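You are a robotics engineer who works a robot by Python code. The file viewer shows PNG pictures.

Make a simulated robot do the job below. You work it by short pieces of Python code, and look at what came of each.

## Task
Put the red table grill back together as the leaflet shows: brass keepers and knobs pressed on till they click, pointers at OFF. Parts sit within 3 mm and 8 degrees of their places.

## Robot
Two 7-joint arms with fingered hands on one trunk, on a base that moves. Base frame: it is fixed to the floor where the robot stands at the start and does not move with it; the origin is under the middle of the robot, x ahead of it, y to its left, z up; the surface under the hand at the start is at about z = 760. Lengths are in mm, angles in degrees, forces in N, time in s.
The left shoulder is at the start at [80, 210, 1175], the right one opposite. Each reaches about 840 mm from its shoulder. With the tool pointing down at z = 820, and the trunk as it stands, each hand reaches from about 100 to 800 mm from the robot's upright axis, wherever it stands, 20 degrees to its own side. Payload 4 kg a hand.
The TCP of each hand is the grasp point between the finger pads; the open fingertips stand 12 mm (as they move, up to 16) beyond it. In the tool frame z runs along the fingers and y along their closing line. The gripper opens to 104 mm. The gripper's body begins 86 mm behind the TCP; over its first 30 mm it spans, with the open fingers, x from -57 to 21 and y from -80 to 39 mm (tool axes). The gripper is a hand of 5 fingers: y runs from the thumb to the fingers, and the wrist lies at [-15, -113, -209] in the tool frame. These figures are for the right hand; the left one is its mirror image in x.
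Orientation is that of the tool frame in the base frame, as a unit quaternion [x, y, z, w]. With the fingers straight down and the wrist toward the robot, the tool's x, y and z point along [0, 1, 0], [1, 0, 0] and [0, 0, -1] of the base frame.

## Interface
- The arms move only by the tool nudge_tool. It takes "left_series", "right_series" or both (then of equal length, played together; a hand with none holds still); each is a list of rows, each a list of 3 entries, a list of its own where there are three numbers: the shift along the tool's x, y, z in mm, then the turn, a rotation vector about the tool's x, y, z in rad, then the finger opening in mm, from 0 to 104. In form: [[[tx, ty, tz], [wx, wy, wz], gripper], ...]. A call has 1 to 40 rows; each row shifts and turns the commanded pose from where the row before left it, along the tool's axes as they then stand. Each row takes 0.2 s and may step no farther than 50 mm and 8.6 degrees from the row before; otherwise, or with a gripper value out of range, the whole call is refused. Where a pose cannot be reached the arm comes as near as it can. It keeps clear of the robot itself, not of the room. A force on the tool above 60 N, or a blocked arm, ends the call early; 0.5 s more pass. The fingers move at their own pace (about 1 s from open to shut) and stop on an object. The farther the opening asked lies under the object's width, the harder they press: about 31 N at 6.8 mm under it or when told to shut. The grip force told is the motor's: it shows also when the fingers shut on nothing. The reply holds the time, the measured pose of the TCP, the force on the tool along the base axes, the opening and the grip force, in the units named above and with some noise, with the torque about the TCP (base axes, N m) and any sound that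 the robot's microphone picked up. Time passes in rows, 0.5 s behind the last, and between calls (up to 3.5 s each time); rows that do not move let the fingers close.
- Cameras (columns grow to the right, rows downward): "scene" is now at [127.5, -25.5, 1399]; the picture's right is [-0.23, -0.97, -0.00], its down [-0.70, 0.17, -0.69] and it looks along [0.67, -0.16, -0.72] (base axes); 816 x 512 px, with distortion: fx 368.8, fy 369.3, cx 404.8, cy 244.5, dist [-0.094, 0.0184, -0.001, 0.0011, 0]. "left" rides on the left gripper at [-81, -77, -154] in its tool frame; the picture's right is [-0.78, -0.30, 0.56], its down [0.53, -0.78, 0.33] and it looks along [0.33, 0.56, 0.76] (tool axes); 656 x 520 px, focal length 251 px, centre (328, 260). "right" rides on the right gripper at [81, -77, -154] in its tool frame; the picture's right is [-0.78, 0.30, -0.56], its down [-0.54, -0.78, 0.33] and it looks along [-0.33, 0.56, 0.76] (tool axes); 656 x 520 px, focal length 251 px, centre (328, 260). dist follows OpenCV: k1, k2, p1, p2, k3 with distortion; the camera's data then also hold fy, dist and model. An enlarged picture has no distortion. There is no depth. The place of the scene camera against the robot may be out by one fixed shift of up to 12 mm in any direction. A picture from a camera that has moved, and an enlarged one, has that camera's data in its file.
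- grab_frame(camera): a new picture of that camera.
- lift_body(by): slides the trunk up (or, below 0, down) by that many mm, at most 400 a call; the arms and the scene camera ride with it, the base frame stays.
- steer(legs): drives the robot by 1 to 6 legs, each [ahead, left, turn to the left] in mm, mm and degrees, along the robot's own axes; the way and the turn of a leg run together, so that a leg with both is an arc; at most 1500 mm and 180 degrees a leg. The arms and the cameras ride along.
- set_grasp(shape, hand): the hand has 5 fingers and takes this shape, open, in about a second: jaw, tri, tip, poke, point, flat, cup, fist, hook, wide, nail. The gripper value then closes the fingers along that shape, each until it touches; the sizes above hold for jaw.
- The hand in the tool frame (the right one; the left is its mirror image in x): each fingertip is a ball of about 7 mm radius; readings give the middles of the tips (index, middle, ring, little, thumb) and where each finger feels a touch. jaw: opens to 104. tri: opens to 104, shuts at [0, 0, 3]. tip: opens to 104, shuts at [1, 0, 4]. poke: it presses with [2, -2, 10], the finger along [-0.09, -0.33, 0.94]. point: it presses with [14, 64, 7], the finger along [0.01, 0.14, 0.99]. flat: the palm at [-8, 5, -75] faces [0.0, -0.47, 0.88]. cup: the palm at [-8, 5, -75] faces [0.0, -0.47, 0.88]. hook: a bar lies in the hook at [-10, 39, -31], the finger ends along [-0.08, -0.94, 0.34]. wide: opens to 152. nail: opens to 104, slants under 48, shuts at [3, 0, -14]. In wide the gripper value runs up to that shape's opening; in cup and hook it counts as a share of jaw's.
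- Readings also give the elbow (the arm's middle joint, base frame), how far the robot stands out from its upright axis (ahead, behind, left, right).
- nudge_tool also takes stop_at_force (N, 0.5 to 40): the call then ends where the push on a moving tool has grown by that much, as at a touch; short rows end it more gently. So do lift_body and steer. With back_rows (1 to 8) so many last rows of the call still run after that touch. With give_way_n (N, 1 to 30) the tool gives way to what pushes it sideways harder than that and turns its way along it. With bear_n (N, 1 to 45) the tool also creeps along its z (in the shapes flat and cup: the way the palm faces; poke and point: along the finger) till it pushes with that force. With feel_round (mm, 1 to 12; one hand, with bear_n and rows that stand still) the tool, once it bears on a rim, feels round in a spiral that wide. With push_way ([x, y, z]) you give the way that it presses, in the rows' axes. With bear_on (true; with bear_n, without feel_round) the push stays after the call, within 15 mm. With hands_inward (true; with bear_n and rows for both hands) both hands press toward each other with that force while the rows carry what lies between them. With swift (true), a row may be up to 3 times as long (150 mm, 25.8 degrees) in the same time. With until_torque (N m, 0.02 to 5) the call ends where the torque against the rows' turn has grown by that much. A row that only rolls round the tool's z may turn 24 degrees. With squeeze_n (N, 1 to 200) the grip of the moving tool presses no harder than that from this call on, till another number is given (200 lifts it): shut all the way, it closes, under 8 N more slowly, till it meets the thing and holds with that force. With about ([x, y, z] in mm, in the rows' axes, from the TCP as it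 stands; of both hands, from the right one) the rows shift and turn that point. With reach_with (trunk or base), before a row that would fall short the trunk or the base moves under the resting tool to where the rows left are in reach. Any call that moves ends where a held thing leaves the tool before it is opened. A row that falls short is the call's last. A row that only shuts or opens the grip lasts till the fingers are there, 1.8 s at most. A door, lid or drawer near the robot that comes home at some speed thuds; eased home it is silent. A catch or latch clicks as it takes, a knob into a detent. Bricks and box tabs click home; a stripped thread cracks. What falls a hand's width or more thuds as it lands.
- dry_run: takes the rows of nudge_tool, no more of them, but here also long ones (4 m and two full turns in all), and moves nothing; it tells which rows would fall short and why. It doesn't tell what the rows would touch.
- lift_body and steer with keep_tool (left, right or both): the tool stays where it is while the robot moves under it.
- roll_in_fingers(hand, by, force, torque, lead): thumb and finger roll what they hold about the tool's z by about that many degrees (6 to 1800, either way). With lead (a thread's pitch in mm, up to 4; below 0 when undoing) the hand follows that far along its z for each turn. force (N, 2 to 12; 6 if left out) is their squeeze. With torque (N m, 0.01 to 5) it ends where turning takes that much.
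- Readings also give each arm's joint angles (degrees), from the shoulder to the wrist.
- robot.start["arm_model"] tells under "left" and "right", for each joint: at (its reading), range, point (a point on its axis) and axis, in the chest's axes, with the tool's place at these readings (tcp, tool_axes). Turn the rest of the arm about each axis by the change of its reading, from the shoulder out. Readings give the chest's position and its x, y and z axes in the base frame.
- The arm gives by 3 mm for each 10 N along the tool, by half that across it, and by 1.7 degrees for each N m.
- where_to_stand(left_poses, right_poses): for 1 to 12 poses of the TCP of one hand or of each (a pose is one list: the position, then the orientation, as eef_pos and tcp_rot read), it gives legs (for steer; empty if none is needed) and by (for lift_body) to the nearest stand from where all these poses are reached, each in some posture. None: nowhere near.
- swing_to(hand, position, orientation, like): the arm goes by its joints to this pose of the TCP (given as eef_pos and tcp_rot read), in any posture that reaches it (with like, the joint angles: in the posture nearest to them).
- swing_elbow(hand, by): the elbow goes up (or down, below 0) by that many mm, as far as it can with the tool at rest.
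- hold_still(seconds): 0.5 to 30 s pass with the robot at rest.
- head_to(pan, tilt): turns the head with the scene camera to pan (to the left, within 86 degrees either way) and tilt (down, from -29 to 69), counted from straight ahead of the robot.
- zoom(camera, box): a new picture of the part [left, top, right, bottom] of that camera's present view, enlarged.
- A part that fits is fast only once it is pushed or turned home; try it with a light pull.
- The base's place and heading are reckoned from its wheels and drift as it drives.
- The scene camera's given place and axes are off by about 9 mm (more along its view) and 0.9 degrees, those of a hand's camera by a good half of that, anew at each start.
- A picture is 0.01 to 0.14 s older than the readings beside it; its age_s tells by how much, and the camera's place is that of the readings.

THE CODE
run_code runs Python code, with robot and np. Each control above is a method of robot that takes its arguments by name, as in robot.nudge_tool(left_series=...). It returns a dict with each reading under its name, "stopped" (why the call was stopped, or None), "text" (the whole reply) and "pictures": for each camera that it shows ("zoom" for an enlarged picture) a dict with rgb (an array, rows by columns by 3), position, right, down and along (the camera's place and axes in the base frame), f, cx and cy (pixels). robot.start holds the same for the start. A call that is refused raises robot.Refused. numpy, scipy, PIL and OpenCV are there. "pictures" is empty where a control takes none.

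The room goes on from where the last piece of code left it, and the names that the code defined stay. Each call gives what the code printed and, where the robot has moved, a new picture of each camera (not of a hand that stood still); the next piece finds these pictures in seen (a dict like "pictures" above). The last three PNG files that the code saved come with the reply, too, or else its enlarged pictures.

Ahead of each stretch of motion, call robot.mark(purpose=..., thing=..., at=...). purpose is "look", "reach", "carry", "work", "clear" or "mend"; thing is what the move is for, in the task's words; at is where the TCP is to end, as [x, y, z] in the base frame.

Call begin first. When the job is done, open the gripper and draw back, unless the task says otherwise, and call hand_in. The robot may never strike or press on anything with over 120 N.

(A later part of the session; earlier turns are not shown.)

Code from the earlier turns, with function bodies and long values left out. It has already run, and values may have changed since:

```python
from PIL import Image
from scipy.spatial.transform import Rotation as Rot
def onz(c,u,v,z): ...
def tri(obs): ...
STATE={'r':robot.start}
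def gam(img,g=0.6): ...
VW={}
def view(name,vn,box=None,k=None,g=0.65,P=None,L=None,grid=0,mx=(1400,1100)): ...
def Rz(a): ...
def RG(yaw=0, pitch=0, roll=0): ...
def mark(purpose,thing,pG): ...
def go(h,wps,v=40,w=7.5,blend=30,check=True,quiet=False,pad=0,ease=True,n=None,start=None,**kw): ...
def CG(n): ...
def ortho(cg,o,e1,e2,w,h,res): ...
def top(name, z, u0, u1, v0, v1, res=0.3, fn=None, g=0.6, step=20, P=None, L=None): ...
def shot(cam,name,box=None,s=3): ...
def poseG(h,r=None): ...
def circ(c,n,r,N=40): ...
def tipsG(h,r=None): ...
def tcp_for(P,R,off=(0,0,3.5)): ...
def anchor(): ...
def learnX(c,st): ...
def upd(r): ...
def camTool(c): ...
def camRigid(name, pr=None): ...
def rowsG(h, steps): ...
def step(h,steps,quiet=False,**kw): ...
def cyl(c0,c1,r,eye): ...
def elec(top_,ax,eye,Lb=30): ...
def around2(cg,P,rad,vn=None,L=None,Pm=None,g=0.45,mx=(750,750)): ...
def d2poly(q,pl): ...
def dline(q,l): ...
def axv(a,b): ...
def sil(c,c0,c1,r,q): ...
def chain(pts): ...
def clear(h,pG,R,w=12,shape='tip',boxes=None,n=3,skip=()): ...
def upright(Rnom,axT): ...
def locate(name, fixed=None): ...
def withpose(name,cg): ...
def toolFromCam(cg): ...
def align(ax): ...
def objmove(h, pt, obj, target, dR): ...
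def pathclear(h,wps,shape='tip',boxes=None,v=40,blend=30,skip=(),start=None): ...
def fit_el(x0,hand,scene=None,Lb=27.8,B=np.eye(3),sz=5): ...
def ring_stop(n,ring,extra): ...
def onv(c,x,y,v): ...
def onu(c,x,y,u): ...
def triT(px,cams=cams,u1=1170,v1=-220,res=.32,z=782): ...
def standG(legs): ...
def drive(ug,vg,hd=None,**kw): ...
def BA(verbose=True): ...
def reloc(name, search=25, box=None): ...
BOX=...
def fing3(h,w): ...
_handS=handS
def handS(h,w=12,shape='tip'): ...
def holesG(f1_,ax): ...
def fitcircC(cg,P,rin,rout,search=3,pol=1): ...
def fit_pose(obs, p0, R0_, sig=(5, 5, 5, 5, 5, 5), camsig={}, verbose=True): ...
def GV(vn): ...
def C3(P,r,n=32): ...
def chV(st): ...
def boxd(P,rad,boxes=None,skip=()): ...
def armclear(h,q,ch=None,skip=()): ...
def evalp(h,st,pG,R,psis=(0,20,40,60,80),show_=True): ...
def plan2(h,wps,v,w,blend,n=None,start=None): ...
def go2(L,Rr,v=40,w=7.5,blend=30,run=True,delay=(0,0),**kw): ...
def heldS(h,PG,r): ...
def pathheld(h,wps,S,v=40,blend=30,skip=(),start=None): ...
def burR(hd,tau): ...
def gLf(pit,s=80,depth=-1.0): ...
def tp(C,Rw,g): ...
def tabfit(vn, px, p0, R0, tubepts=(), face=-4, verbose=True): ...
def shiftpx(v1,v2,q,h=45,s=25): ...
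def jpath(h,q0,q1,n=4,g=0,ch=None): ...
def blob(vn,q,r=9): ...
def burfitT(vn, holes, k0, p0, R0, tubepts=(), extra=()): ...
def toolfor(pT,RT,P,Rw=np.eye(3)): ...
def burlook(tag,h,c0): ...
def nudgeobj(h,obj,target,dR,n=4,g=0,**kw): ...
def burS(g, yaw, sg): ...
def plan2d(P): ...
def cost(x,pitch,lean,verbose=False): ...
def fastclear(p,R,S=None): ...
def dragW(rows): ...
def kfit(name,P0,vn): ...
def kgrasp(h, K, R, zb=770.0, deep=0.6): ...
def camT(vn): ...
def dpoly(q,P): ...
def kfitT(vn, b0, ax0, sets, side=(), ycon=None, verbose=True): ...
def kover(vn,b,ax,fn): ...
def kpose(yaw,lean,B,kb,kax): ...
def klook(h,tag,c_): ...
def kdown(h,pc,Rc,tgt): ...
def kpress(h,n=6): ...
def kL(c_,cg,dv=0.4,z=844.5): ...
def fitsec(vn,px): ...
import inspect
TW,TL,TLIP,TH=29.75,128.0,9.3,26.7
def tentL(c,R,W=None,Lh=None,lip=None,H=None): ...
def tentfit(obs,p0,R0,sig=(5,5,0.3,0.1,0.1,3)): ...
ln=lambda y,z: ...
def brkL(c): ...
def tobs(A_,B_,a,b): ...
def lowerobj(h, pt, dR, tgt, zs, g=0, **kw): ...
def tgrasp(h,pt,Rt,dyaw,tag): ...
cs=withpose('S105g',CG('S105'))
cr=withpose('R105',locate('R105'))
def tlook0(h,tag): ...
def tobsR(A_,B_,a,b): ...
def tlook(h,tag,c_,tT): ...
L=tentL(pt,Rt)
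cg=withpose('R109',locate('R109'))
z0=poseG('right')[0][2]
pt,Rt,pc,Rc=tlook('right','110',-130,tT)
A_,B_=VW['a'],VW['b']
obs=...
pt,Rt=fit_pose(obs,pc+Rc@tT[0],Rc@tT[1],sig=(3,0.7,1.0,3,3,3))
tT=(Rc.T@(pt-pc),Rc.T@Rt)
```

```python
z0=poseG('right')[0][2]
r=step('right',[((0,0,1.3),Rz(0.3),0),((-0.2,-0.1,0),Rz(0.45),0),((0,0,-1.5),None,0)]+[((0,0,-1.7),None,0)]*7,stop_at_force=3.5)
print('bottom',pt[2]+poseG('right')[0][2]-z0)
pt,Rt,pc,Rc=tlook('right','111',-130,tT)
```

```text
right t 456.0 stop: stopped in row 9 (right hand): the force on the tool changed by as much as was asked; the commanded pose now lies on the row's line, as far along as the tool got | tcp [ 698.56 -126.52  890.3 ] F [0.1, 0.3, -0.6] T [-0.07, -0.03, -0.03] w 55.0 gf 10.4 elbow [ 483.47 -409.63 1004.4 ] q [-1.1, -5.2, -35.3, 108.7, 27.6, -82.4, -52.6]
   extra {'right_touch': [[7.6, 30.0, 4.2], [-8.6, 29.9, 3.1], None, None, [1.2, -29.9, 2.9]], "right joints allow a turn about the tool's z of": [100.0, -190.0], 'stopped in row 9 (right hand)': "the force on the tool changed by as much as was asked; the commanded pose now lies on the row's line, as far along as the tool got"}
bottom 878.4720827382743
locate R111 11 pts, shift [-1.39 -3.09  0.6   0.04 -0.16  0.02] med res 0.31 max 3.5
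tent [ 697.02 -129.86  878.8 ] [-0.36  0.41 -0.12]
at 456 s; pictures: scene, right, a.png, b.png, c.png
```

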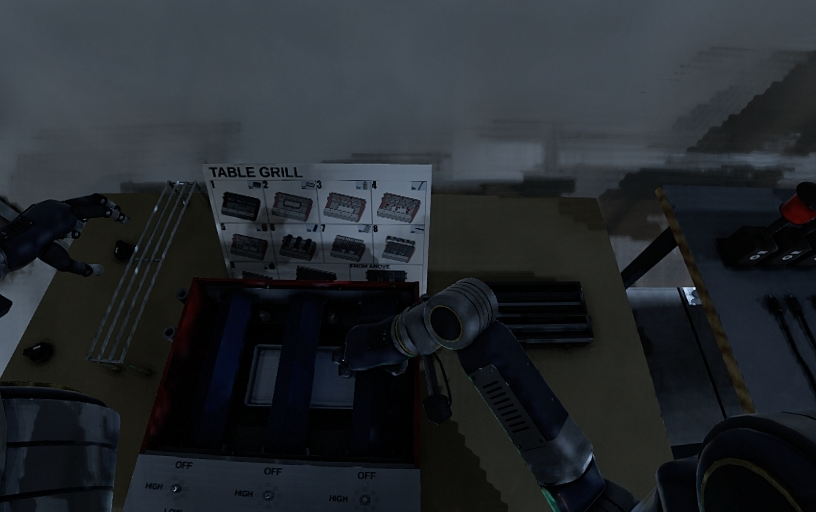

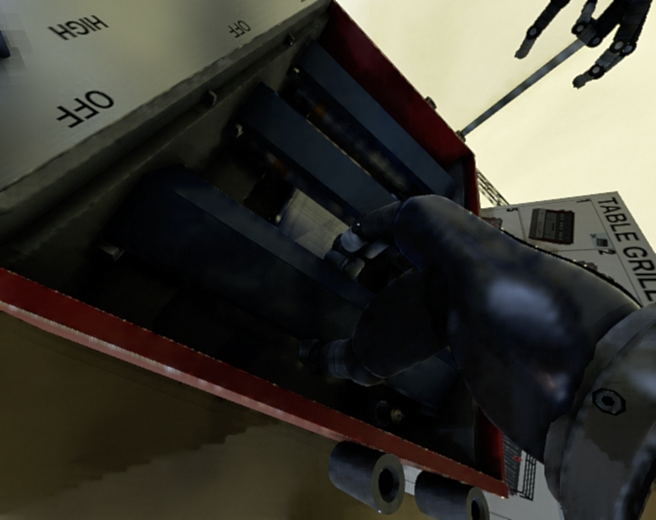

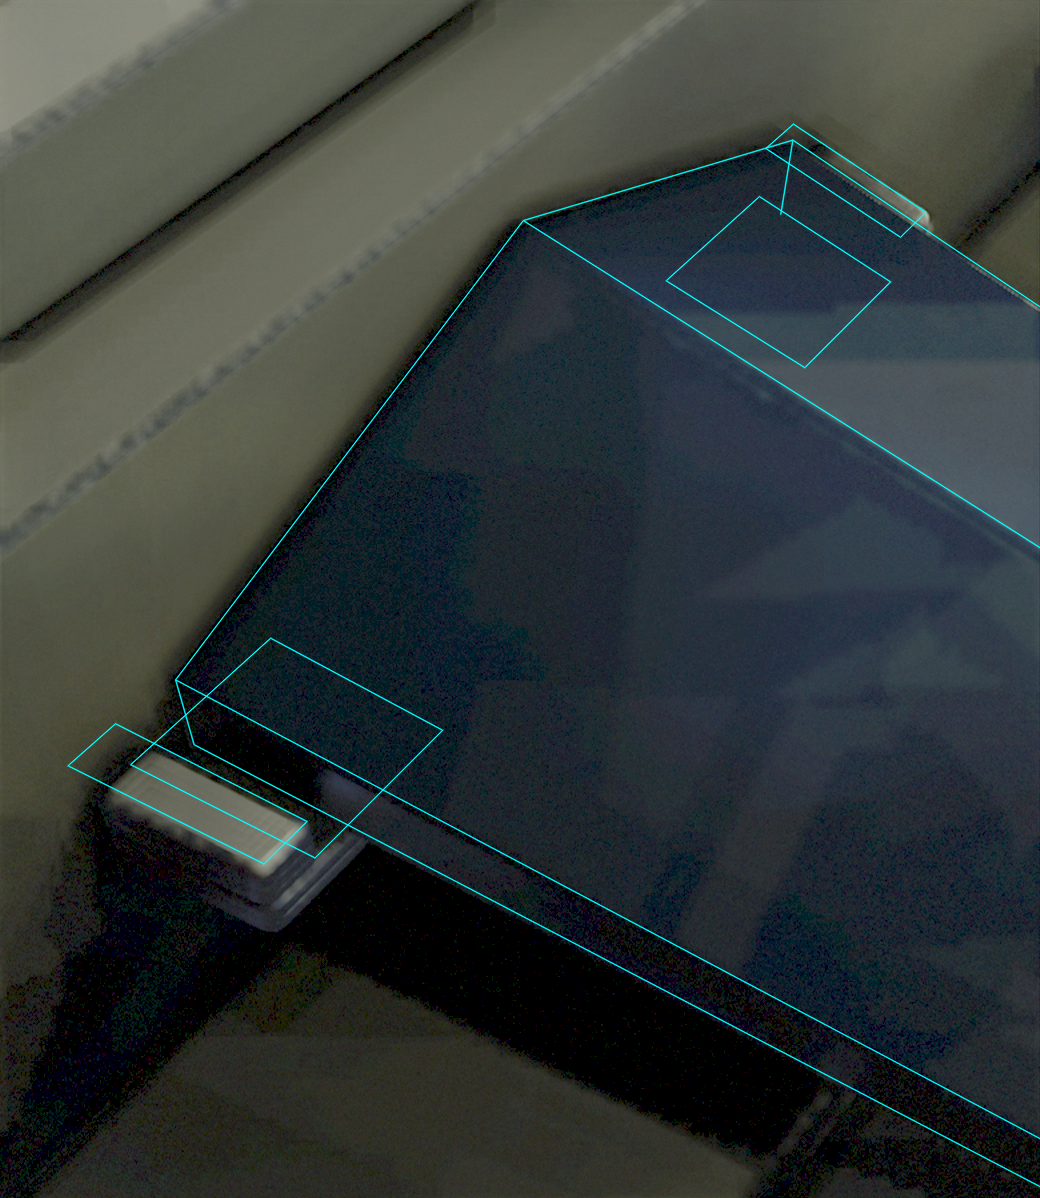

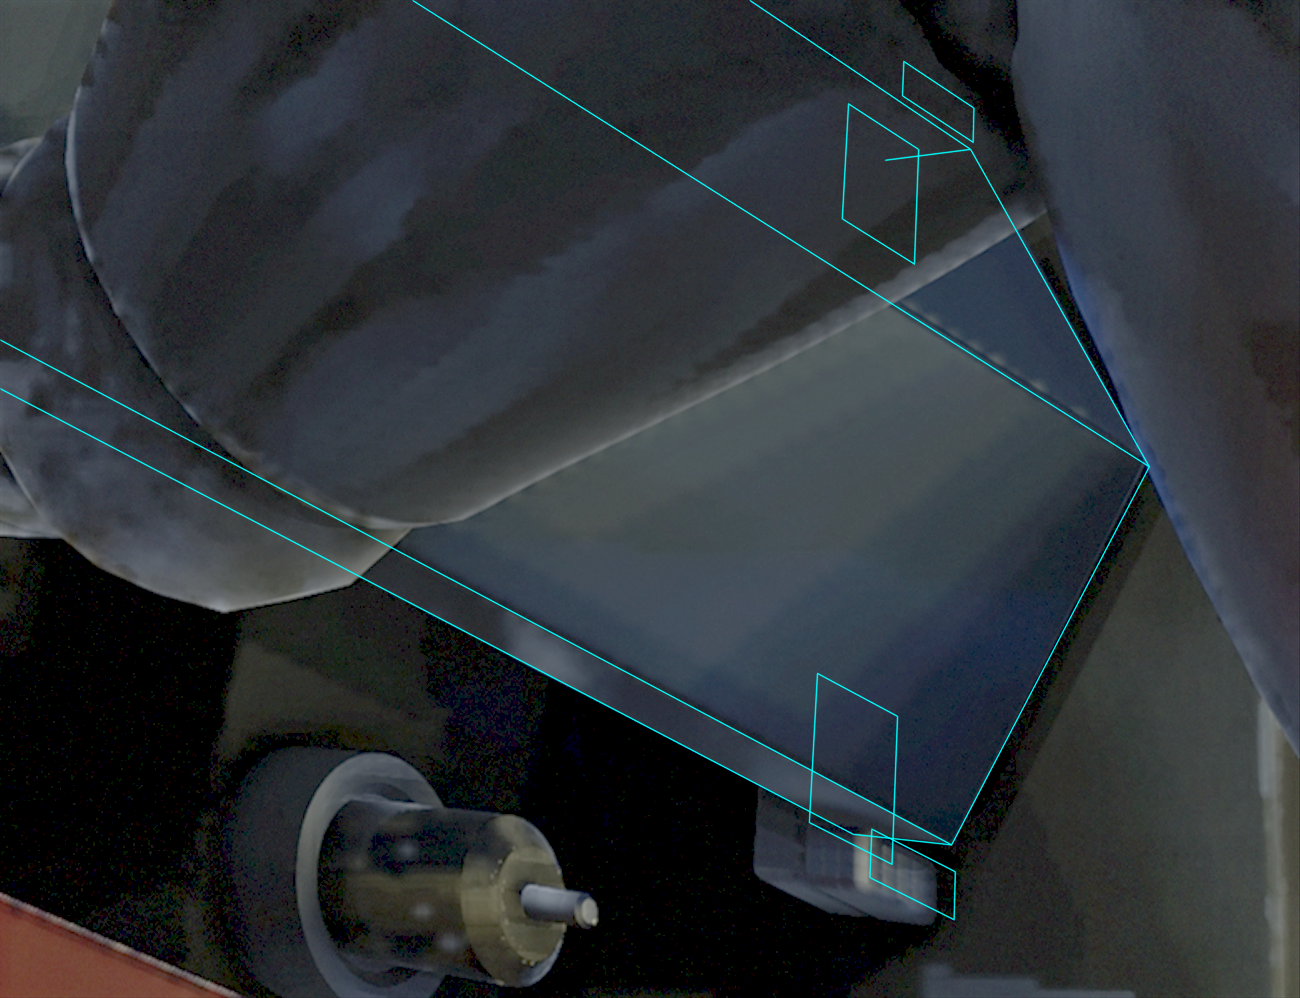

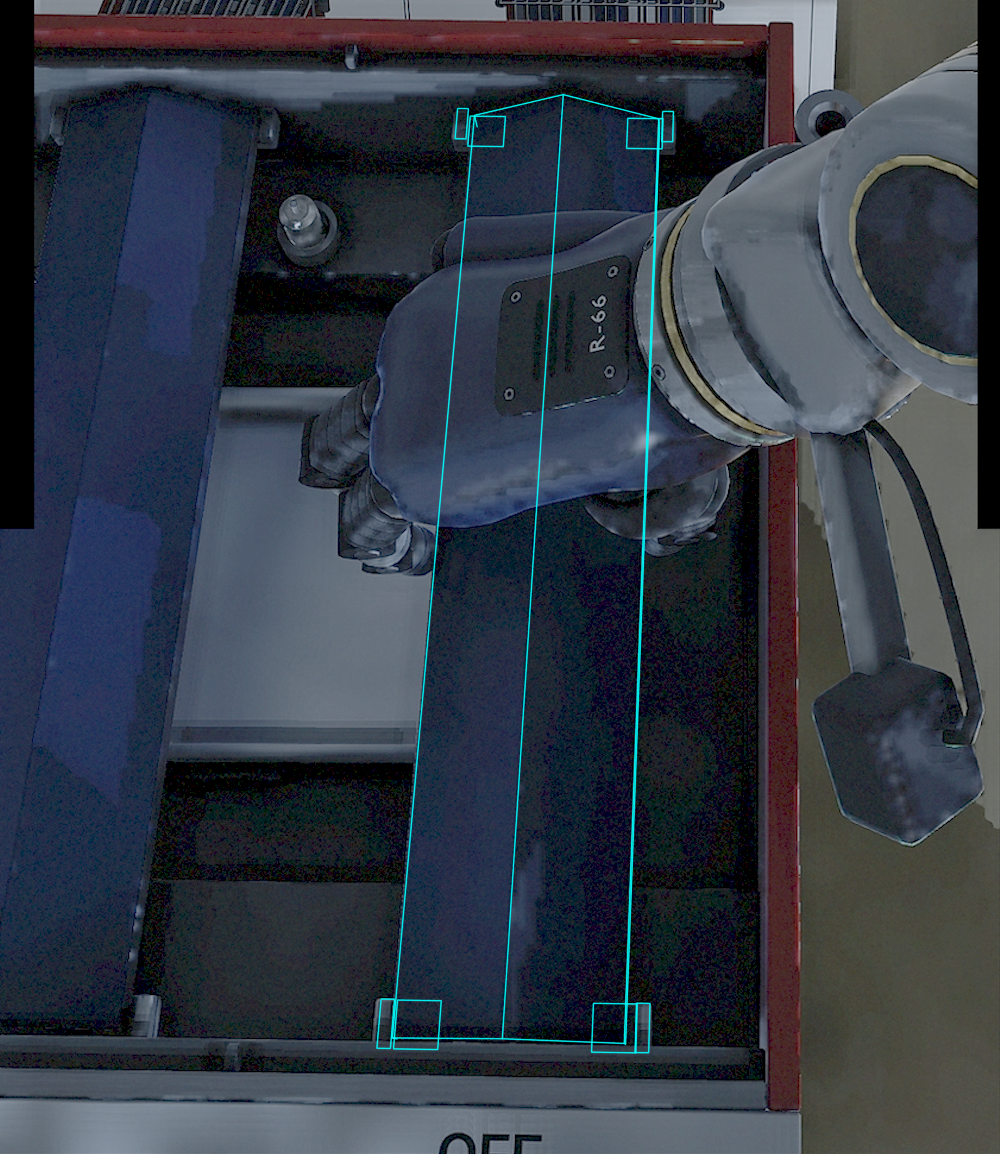

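```python
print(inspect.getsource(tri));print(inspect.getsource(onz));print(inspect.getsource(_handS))
gS,gR=VW['gS'],VW['gR']
cs=withpose('S105g',CG('S105'));cr=withpose('R105g',withpose('R105',locate('R105')))
for z in (798,):
    top(cs,z,760,920,-565,-270,res=0.22,fn='a',g=0.45);top(cr,z,760,920,-565,-270,res=0.22,fn='b',g=0.45)
```

```text
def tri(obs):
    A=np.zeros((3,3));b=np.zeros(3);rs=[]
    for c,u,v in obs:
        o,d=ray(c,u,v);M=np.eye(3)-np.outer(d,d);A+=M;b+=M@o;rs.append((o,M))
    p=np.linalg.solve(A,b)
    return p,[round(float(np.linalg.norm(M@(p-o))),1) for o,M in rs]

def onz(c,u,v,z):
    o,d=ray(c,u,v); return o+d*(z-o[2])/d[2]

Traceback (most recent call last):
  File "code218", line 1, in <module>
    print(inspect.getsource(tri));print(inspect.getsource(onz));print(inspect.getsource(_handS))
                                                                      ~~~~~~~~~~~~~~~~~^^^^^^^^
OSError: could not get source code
at 456 s; pictures: none, as the robot has not moved
```

```python
gS,gR=VW['gS'],VW['gR']
cs=withpose('S105g',CG('S105'));cr=withpose('R105g',withpose('R105',locate('R105')))
for a,b in [((107,602),(443,56)),((973,602),(1318,484)),((1079,992),(1064,1003))]:
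    print(tri([(gS,*a),(gR,*b)]))
top(cs,798,760,920,-565,-270,res=0.22,fn='a',g=0.45);top(cr,798,760,920,-565,-270,res=0.22,fn='b',g=0.45)
S=handS('right',81,'tri');print(len(S));print(S[S[:,2]>-45].round(1))
```

```text
locate R105 2 pts, shift [-0.11  0.15  0.13  0.03 -0.07  0.01] med res 0.07 max 0.4
(array([ 902.64, -282.81,  796.87]), [0.0, 0.0])
(array([ 906.18, -555.11,  797.77]), [0.3, 0.3])
(array([ 782.56, -557.08,  795.78]), [0.6, 0.6])
211
[[ -0.  -47.5   3.    8. ]
 [ -0.  -49.2  -4.3   8.6]
 [ -0.  -50.8 -11.7   9.2]
 [ -0.  -52.5 -19.    9.8]
 [ -0.  -52.5 -19.    9.8]
 [ -0.  -51.7 -25.2  10.4]
 [ -0.  -50.9 -31.4  11.1]
 [ -0.  -50.1 -37.6  11.7]
 [ -0.  -49.3 -43.8  12.4]
 [  0.5  47.5   3.5   7.3]
 [  1.2  50.1  -4.2   7.8]
 [  1.8  52.8 -12.    8.3]
 [  1.8  52.8 -12.    8.3]
 [  2.3  53.  -18.7   8.6]
 [  2.8  53.2 -25.4   8.8]
 [  3.3  53.5 -32.1   9. ]
 [  3.8  53.8 -38.8   9.3]
 [  3.8  53.8 -38.8   9.3]
 [  4.2  50.8 -43.7   9.5]
 [-11.   28.5 -43.5   9.7]
 [-11.   28.2 -37.8   9.5]
 [-11.   28.  -32.    9.3]
 [-11.   28.  -32.    9.3]
 [-10.8  21.8 -32.2   9. ]
 [-10.5  15.5 -32.5   8.8]
 [-10.2   9.2 -32.8   8.6]
 [-10.    3.  -33.    8.3]
 [-10.    3.  -33.    8.3]
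 [ -9.3   0.7 -39.3   8. ]
 [-28.   26.3 -42.3   9.5]
 [-28.   26.  -36.    9.3]
 [-28.   26.  -36.    9.3]
 [-27.8  19.8 -36.2   9. ]
 [-27.5  13.5 -36.5   8.8]
 [-27.2   7.2 -36.8   8.6]
 [-27.    1.  -37.    8.3]
 [-27.    1.  -37.    8.3]
 [-45.   22.  -44.    9.3]
 [-45.   22.  -44.    9.3]
 [-44.8  15.8 -44.2   9. ]
 [-44.5   9.5 -44.5   8.8]
 [-44.2   3.2 -44.8   8.6]
 [  6.   47.5   3.5   7.3]
 [  6.1  50.1  -4.2   7.8]
 [  6.2  52.8 -12.    8.3]
 [  6.2  52.8 -12.    8.3]
 [  6.3  53.  -18.7   8.6]
 [  6.4  53.2 -25.4   8.8]
 [  6.4  53.5 -32.1   9. ]
 [  6.5  53.8 -38.8   9.3]
 [  6.5  53.8 -38.8   9.3]
 [  6.6  50.8 -43.7   9.5]
 [-11.   47.5   3.5   7.3]
 [-11.   50.1  -4.2   7.8]
 [-11.   52.8 -12.    8.3]
 [-11.   52.8 -12.    8.3]
 [-11.   53.  -18.7   8.6]
 [-11.   53.2 -25.4   8.8]
 [-11.   53.5 -32.1   9. ]
 [-11.   53.8 -38.8   9.3]
 [-11.   53.8 -38.8   9.3]
 [-11.   50.8 -43.7   9.5]
 [  9.   47.5   3.5   7.3]
 [  9.1  50.1  -4.2   7.8]
 [  9.2  52.8 -12.    8.3]
 [  9.2  52.8 -12.    8.3]
 [  9.3  53.  -18.7   8.6]
 [  9.4  53.2 -25.4   8.8]
 [  9.4  53.5 -32.1   9. ]
 [  9.5  53.8 -38.8   9.3]
 [  9.5  53.8 -38.8   9.3]
 [  9.6  50.8 -43.7   9.5]]
at 456 s; pictures: a.png, b.png
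```

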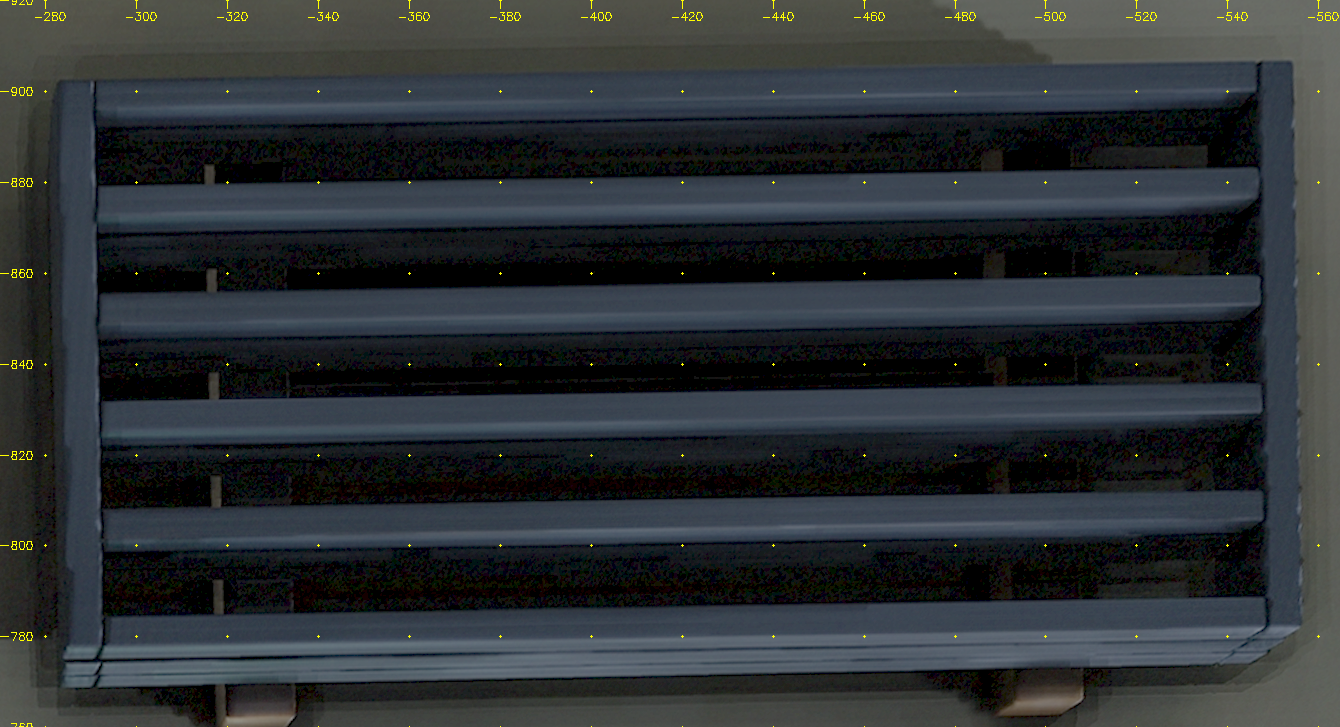

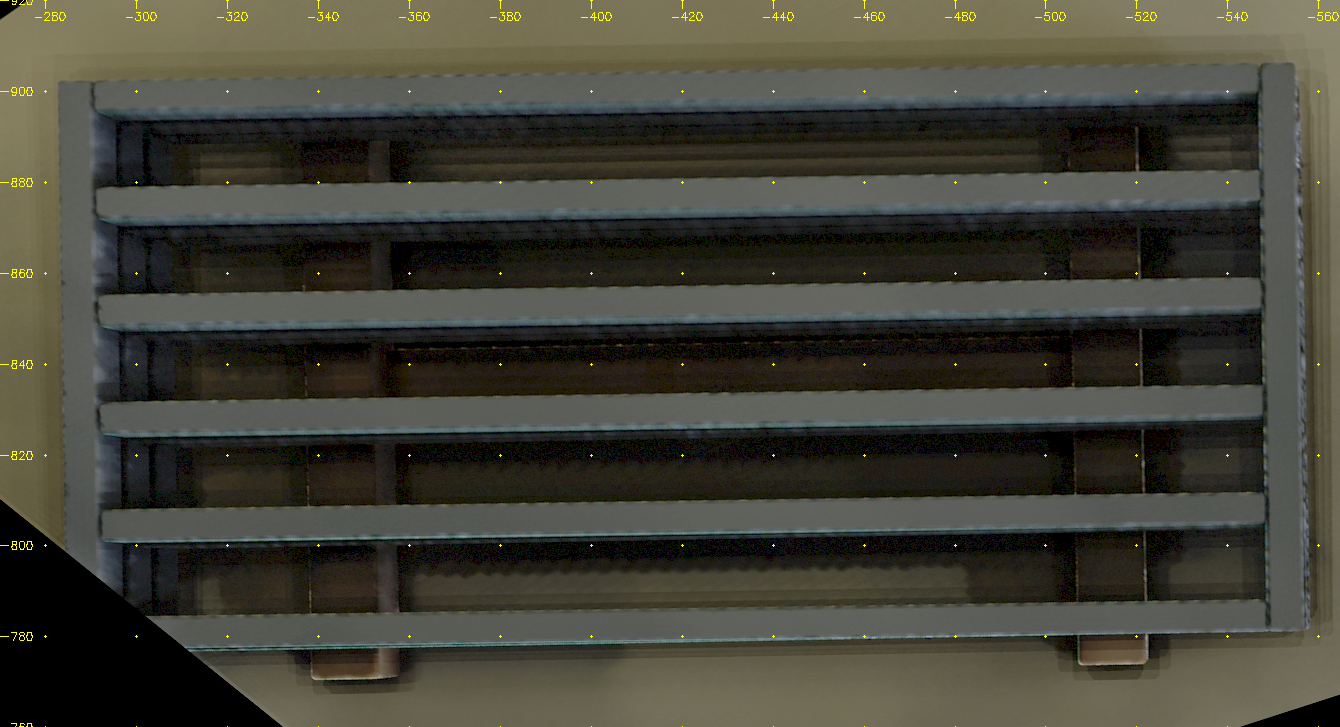

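```python
GLh,GWh,GP,GB=136.0,62.3,23.55,3.45
gc=np.array([842.3,-419.8,797.0]);gR0=Rz(-90+0.85)
def grateL(c,R,T=8,full=True,layers=1):
    Ls=[[[-GLh,-GWh,0],[GLh,-GWh,0],[GLh,GWh,0],[-GLh,GWh,0],[-GLh,-GWh,0]]]
    if full:
        for i in range(5):
            a=(i-2.5)*GP+GB;b=(i-1.5)*GP-GB;Ls.append([[-GLh+8,a,0],[GLh-8,a,0],[GLh-8,b,0],[-GLh+8,b,0],[-GLh+8,a,0]])
    for k in range(1,layers+1):
        if T: Ls.append([[x,y,-T*k] for x,y,_ in Ls[0]])
    return [np.array(c)+np.array(l,float)@R.T for l in Ls]
print(cs['position'],cr['position'])
t1=around2(cs,[780,-300,785],42,'a',L=grateL(gc,gR0,8,False,3),g=0.4,mx=(1100,1100))
around2(cs,[780,-530,785],42,'b',g=0.4,mx=(1100,1100))
around2(cr,[850,-310,785],42,'c',g=0.3,mx=(1100,1100));
```

```text
[ 560.14 -178.83 1502.7 ] [ 788.11 -535.93 1194.92]
at 456 s; pictures: a.png, b.png, c.png
```

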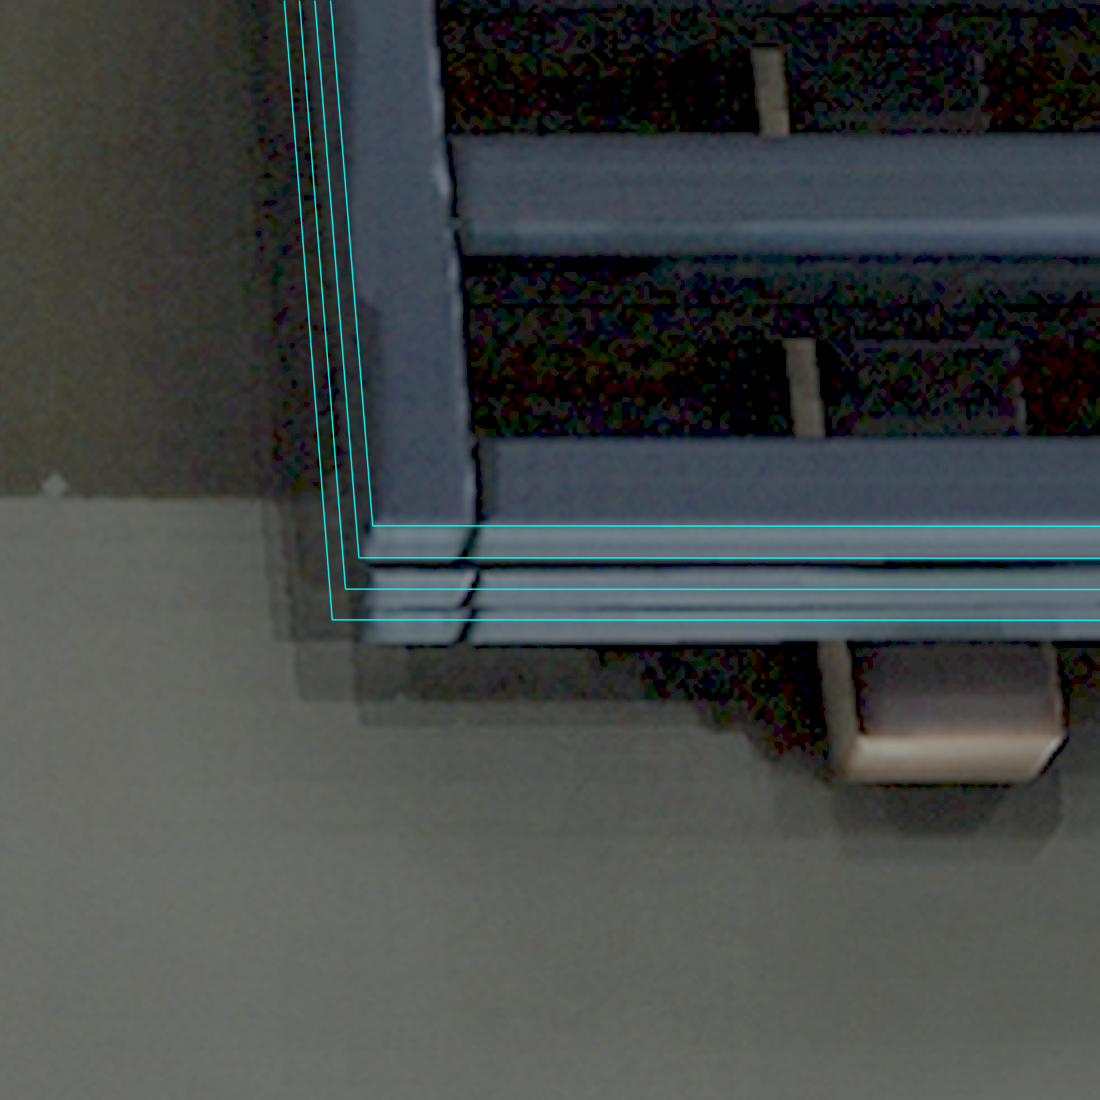

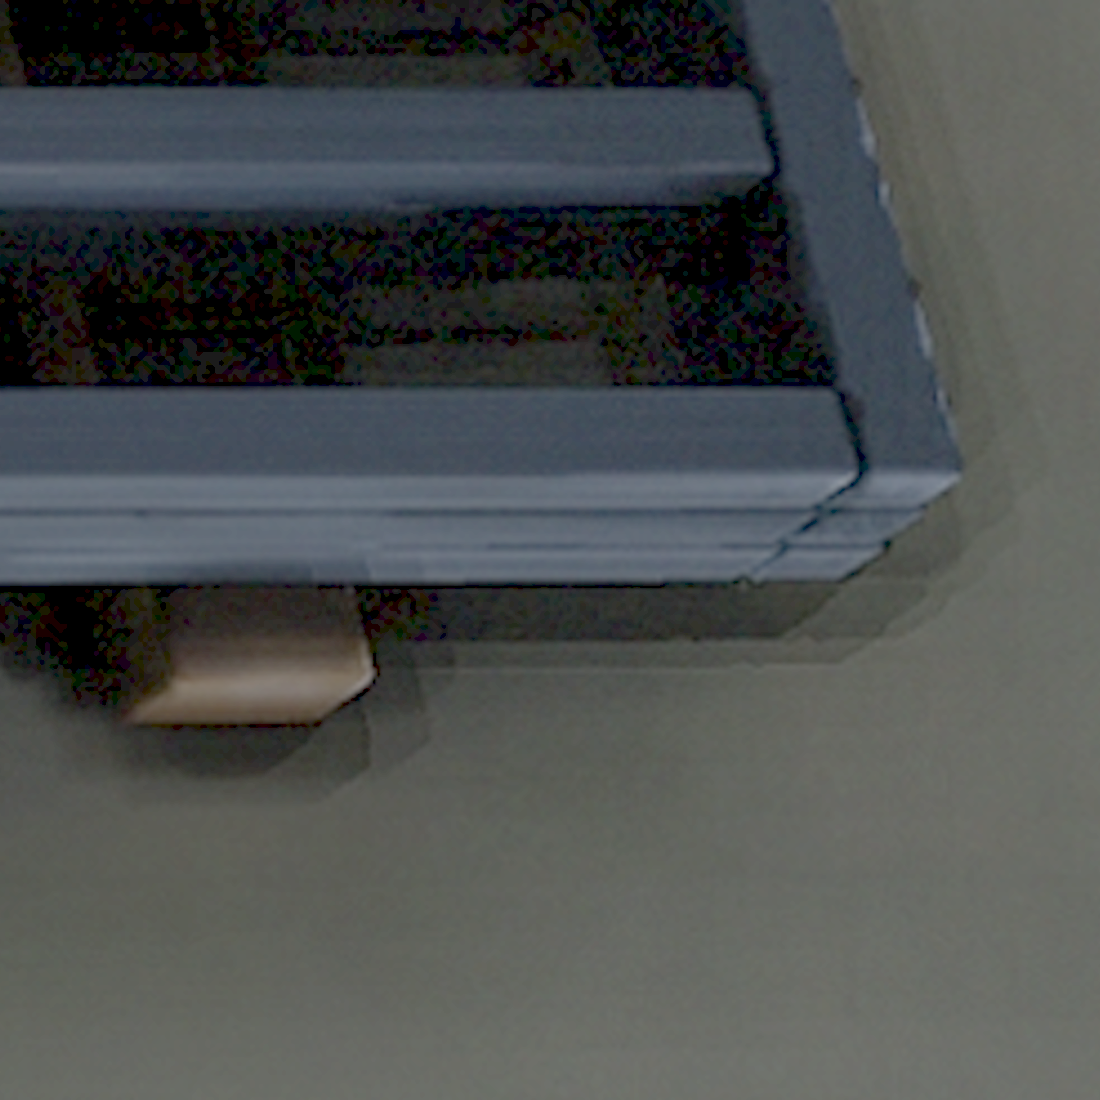

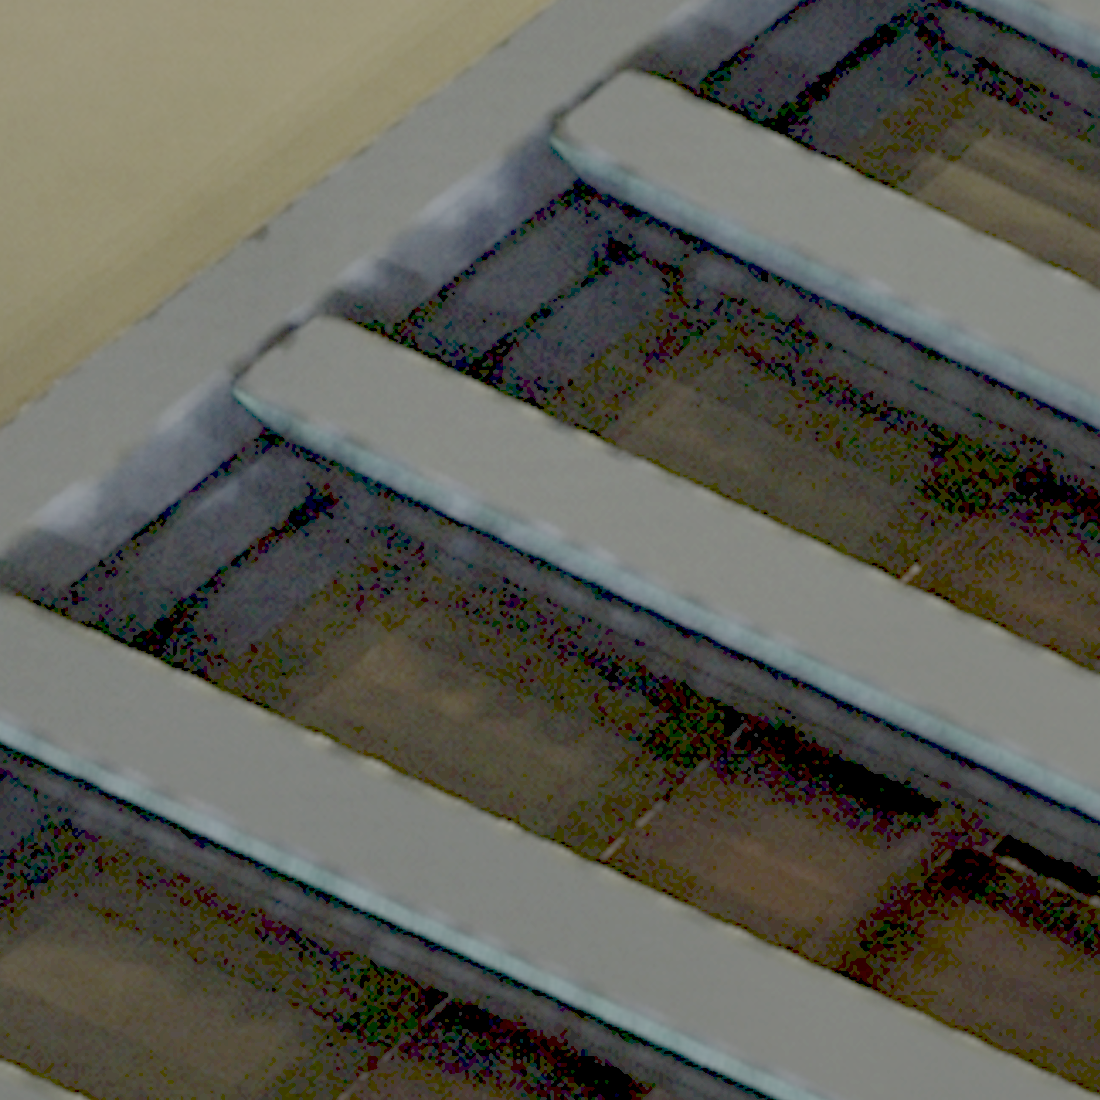

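```python
shot('right','R111h',[495,0,635,110],6);cg=withpose('R111',locate('R111'));ch=withpose('R111h',cg)
pL,RL=poseG('left');print(pL,STATE['r']['left_fingertips'],STATE['r']['left_grip_width'])
T=tipsG('left');eye=cg['position']
Ls=[circ(t,(eye-t)/np.linalg.norm(eye-t),7) for t in T[[0,1,4]]]
view(ch,'a',g=0.4,L=Ls,mx=(1400,1100))
img,H=ortho(ch,pL+RL@[0,-80,-60],RL[:,1],RL[:,2],160,85,0.12);Image.fromarray(gam(img,0.4)).save('b.png');print(img.shape)
```

```text
locate R111 11 pts, shift [-1.39 -3.09  0.6   0.04 -0.16  0.02] med res 0.31 max 3.5
[ 840.19  291.04 1040.3 ] [[-8.9, 42.5, 4.0], [8.1, 41.9, 3.5], [25.2, -7.0, -54.7], [37.2, -8.8, -61.6], [0.0, -43.0, 2.4]] 72.4
(708, 1333, 3)
at 456 s; pictures: a.png, b.png
```

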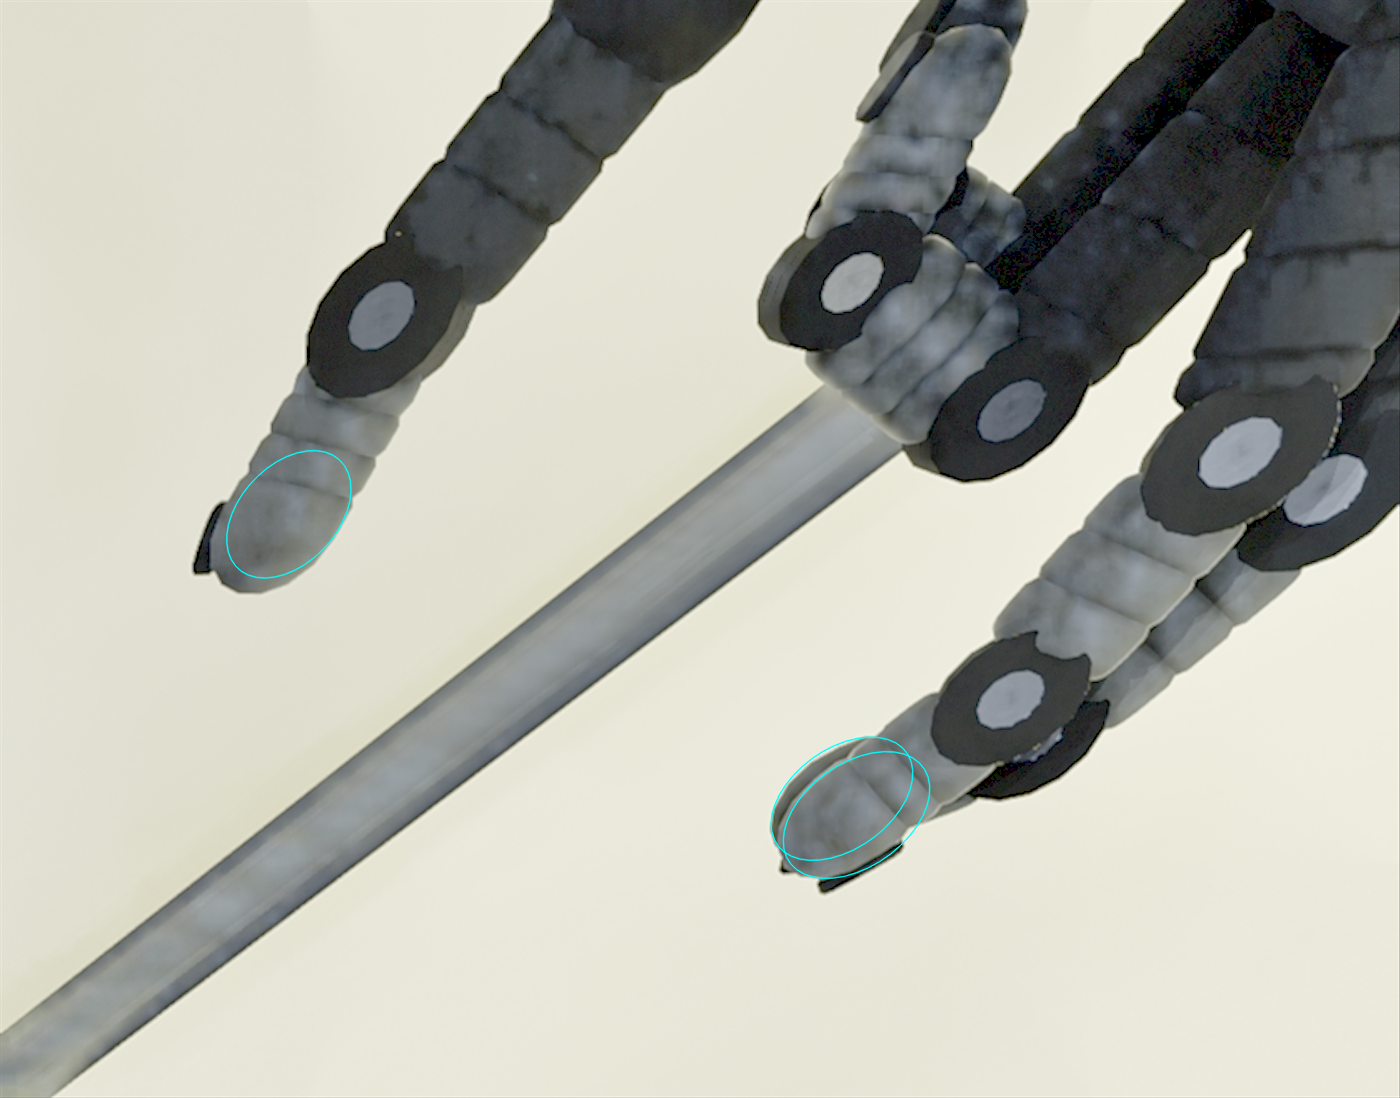

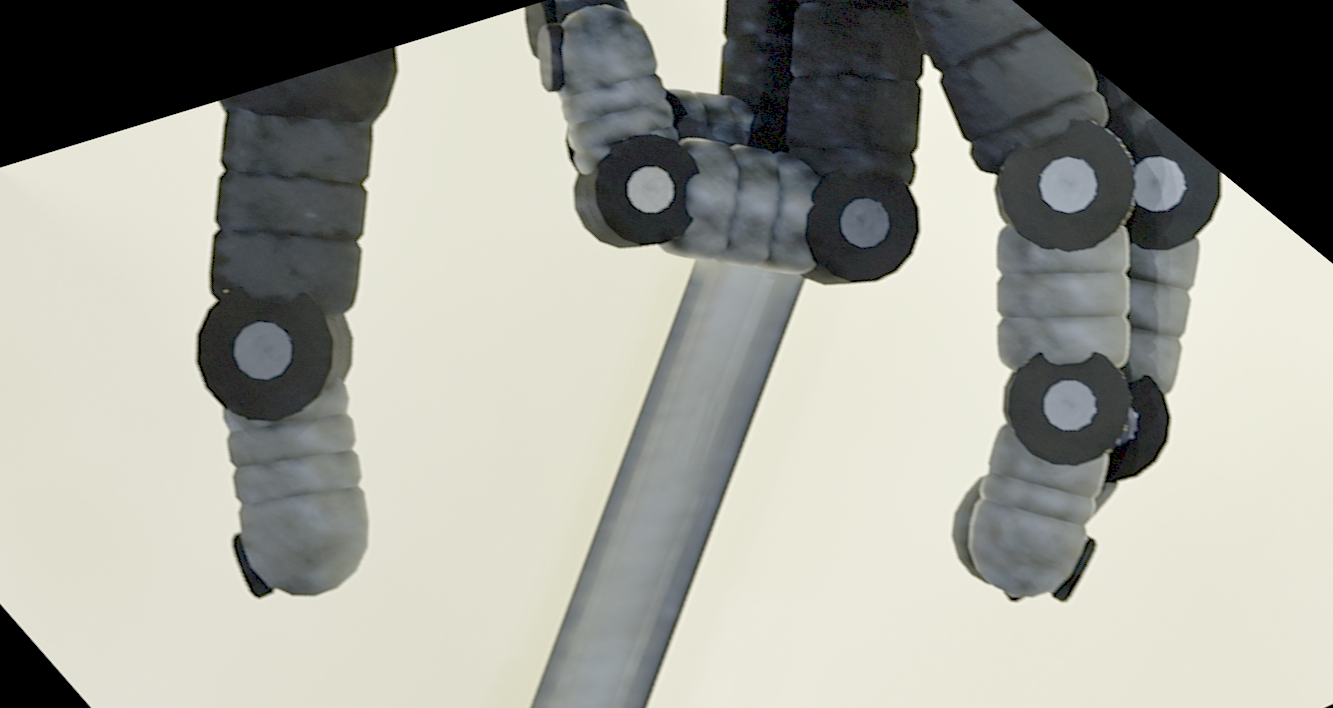

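```python
mark('clear','heat tent',[698,-129,915])
r=step('right',[((0.7,0,-0.8),None,0),((0,0,0),None,68),((0,0,0),None,68),((0,0.5,5),None,68),((0,1,10),None,68),((0,1,12),None,68)])
BOX['tent-130']=([569,-160,877],[827,-100,905]);BOX['grates']=([777,-557,760],[907,-282,797.5])
wps=[([700,-135,960],RG(88,1,0),74),([770,-320,962],RG(45,1,0),84),([838,-415,880],RG(3,1,0),84),([842.3,-419.8,818],RG(0.85,1,0),79)]
print(pathclear('right',wps,'tri',blend=35,skip=('tent-130',)))
mark('reach','grate',[842.3,-419.8,797])
r=go('right',wps,v=36,blend=35,pad=2);print(r['right_fingertips'])
shot('right','R112',[0,80,500,520],3);cg=camRigid('R112');view(cg,'a',g=0.45,L=grateL(gc,gR0,0),mx=(1400,1240));
```

```text
right t 458.2 stop: None | tcp [ 697.35 -125.78  916.7 ] F [0.0, 1.6, 0.4] T [0.03, 0.0, -0.02] w 69.2 gf 0.1 elbow [ 498.34 -409.45 1003.2 ] q [-2.0, -2.4, -36.2, 112.0, 28.1, -86.3, -47.9]
   extra {"right joints allow a turn about the tool's z of": [80.0, -190.0]}
((8.7, 'grates', [-0.0, -46.0, 3.0]), [842.0, -420.0, 818.0])
right t 462.4 stop: None | tcp [ 843.73 -419.82  817.3 ] F [0.0, 0.8, -0.2] T [-0.01, 0.01, 0.0] w 77.0 gf 0.1 elbow [ 438.84 -353.61 1019.1 ] q [27.3, -15.2, -12.3, 102.5, 9.8, -51.4, -21.5]
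   extra {'left_mean force': [0.06, -0.04, 0.0], 'right_mean force': [0.09, -0.41, 0.07], "right joints allow a turn about the tool's z of": [110.0, -210.0]}
[[9.9, 46.4, 3.8], [-8.1, 46.1, 4.8], [-24.2, -7.1, -55.1], [-36.3, -7.8, -61.6], [0.6, -47.2, 3.3]]
at 462 s; pictures: scene, right, a.png
```

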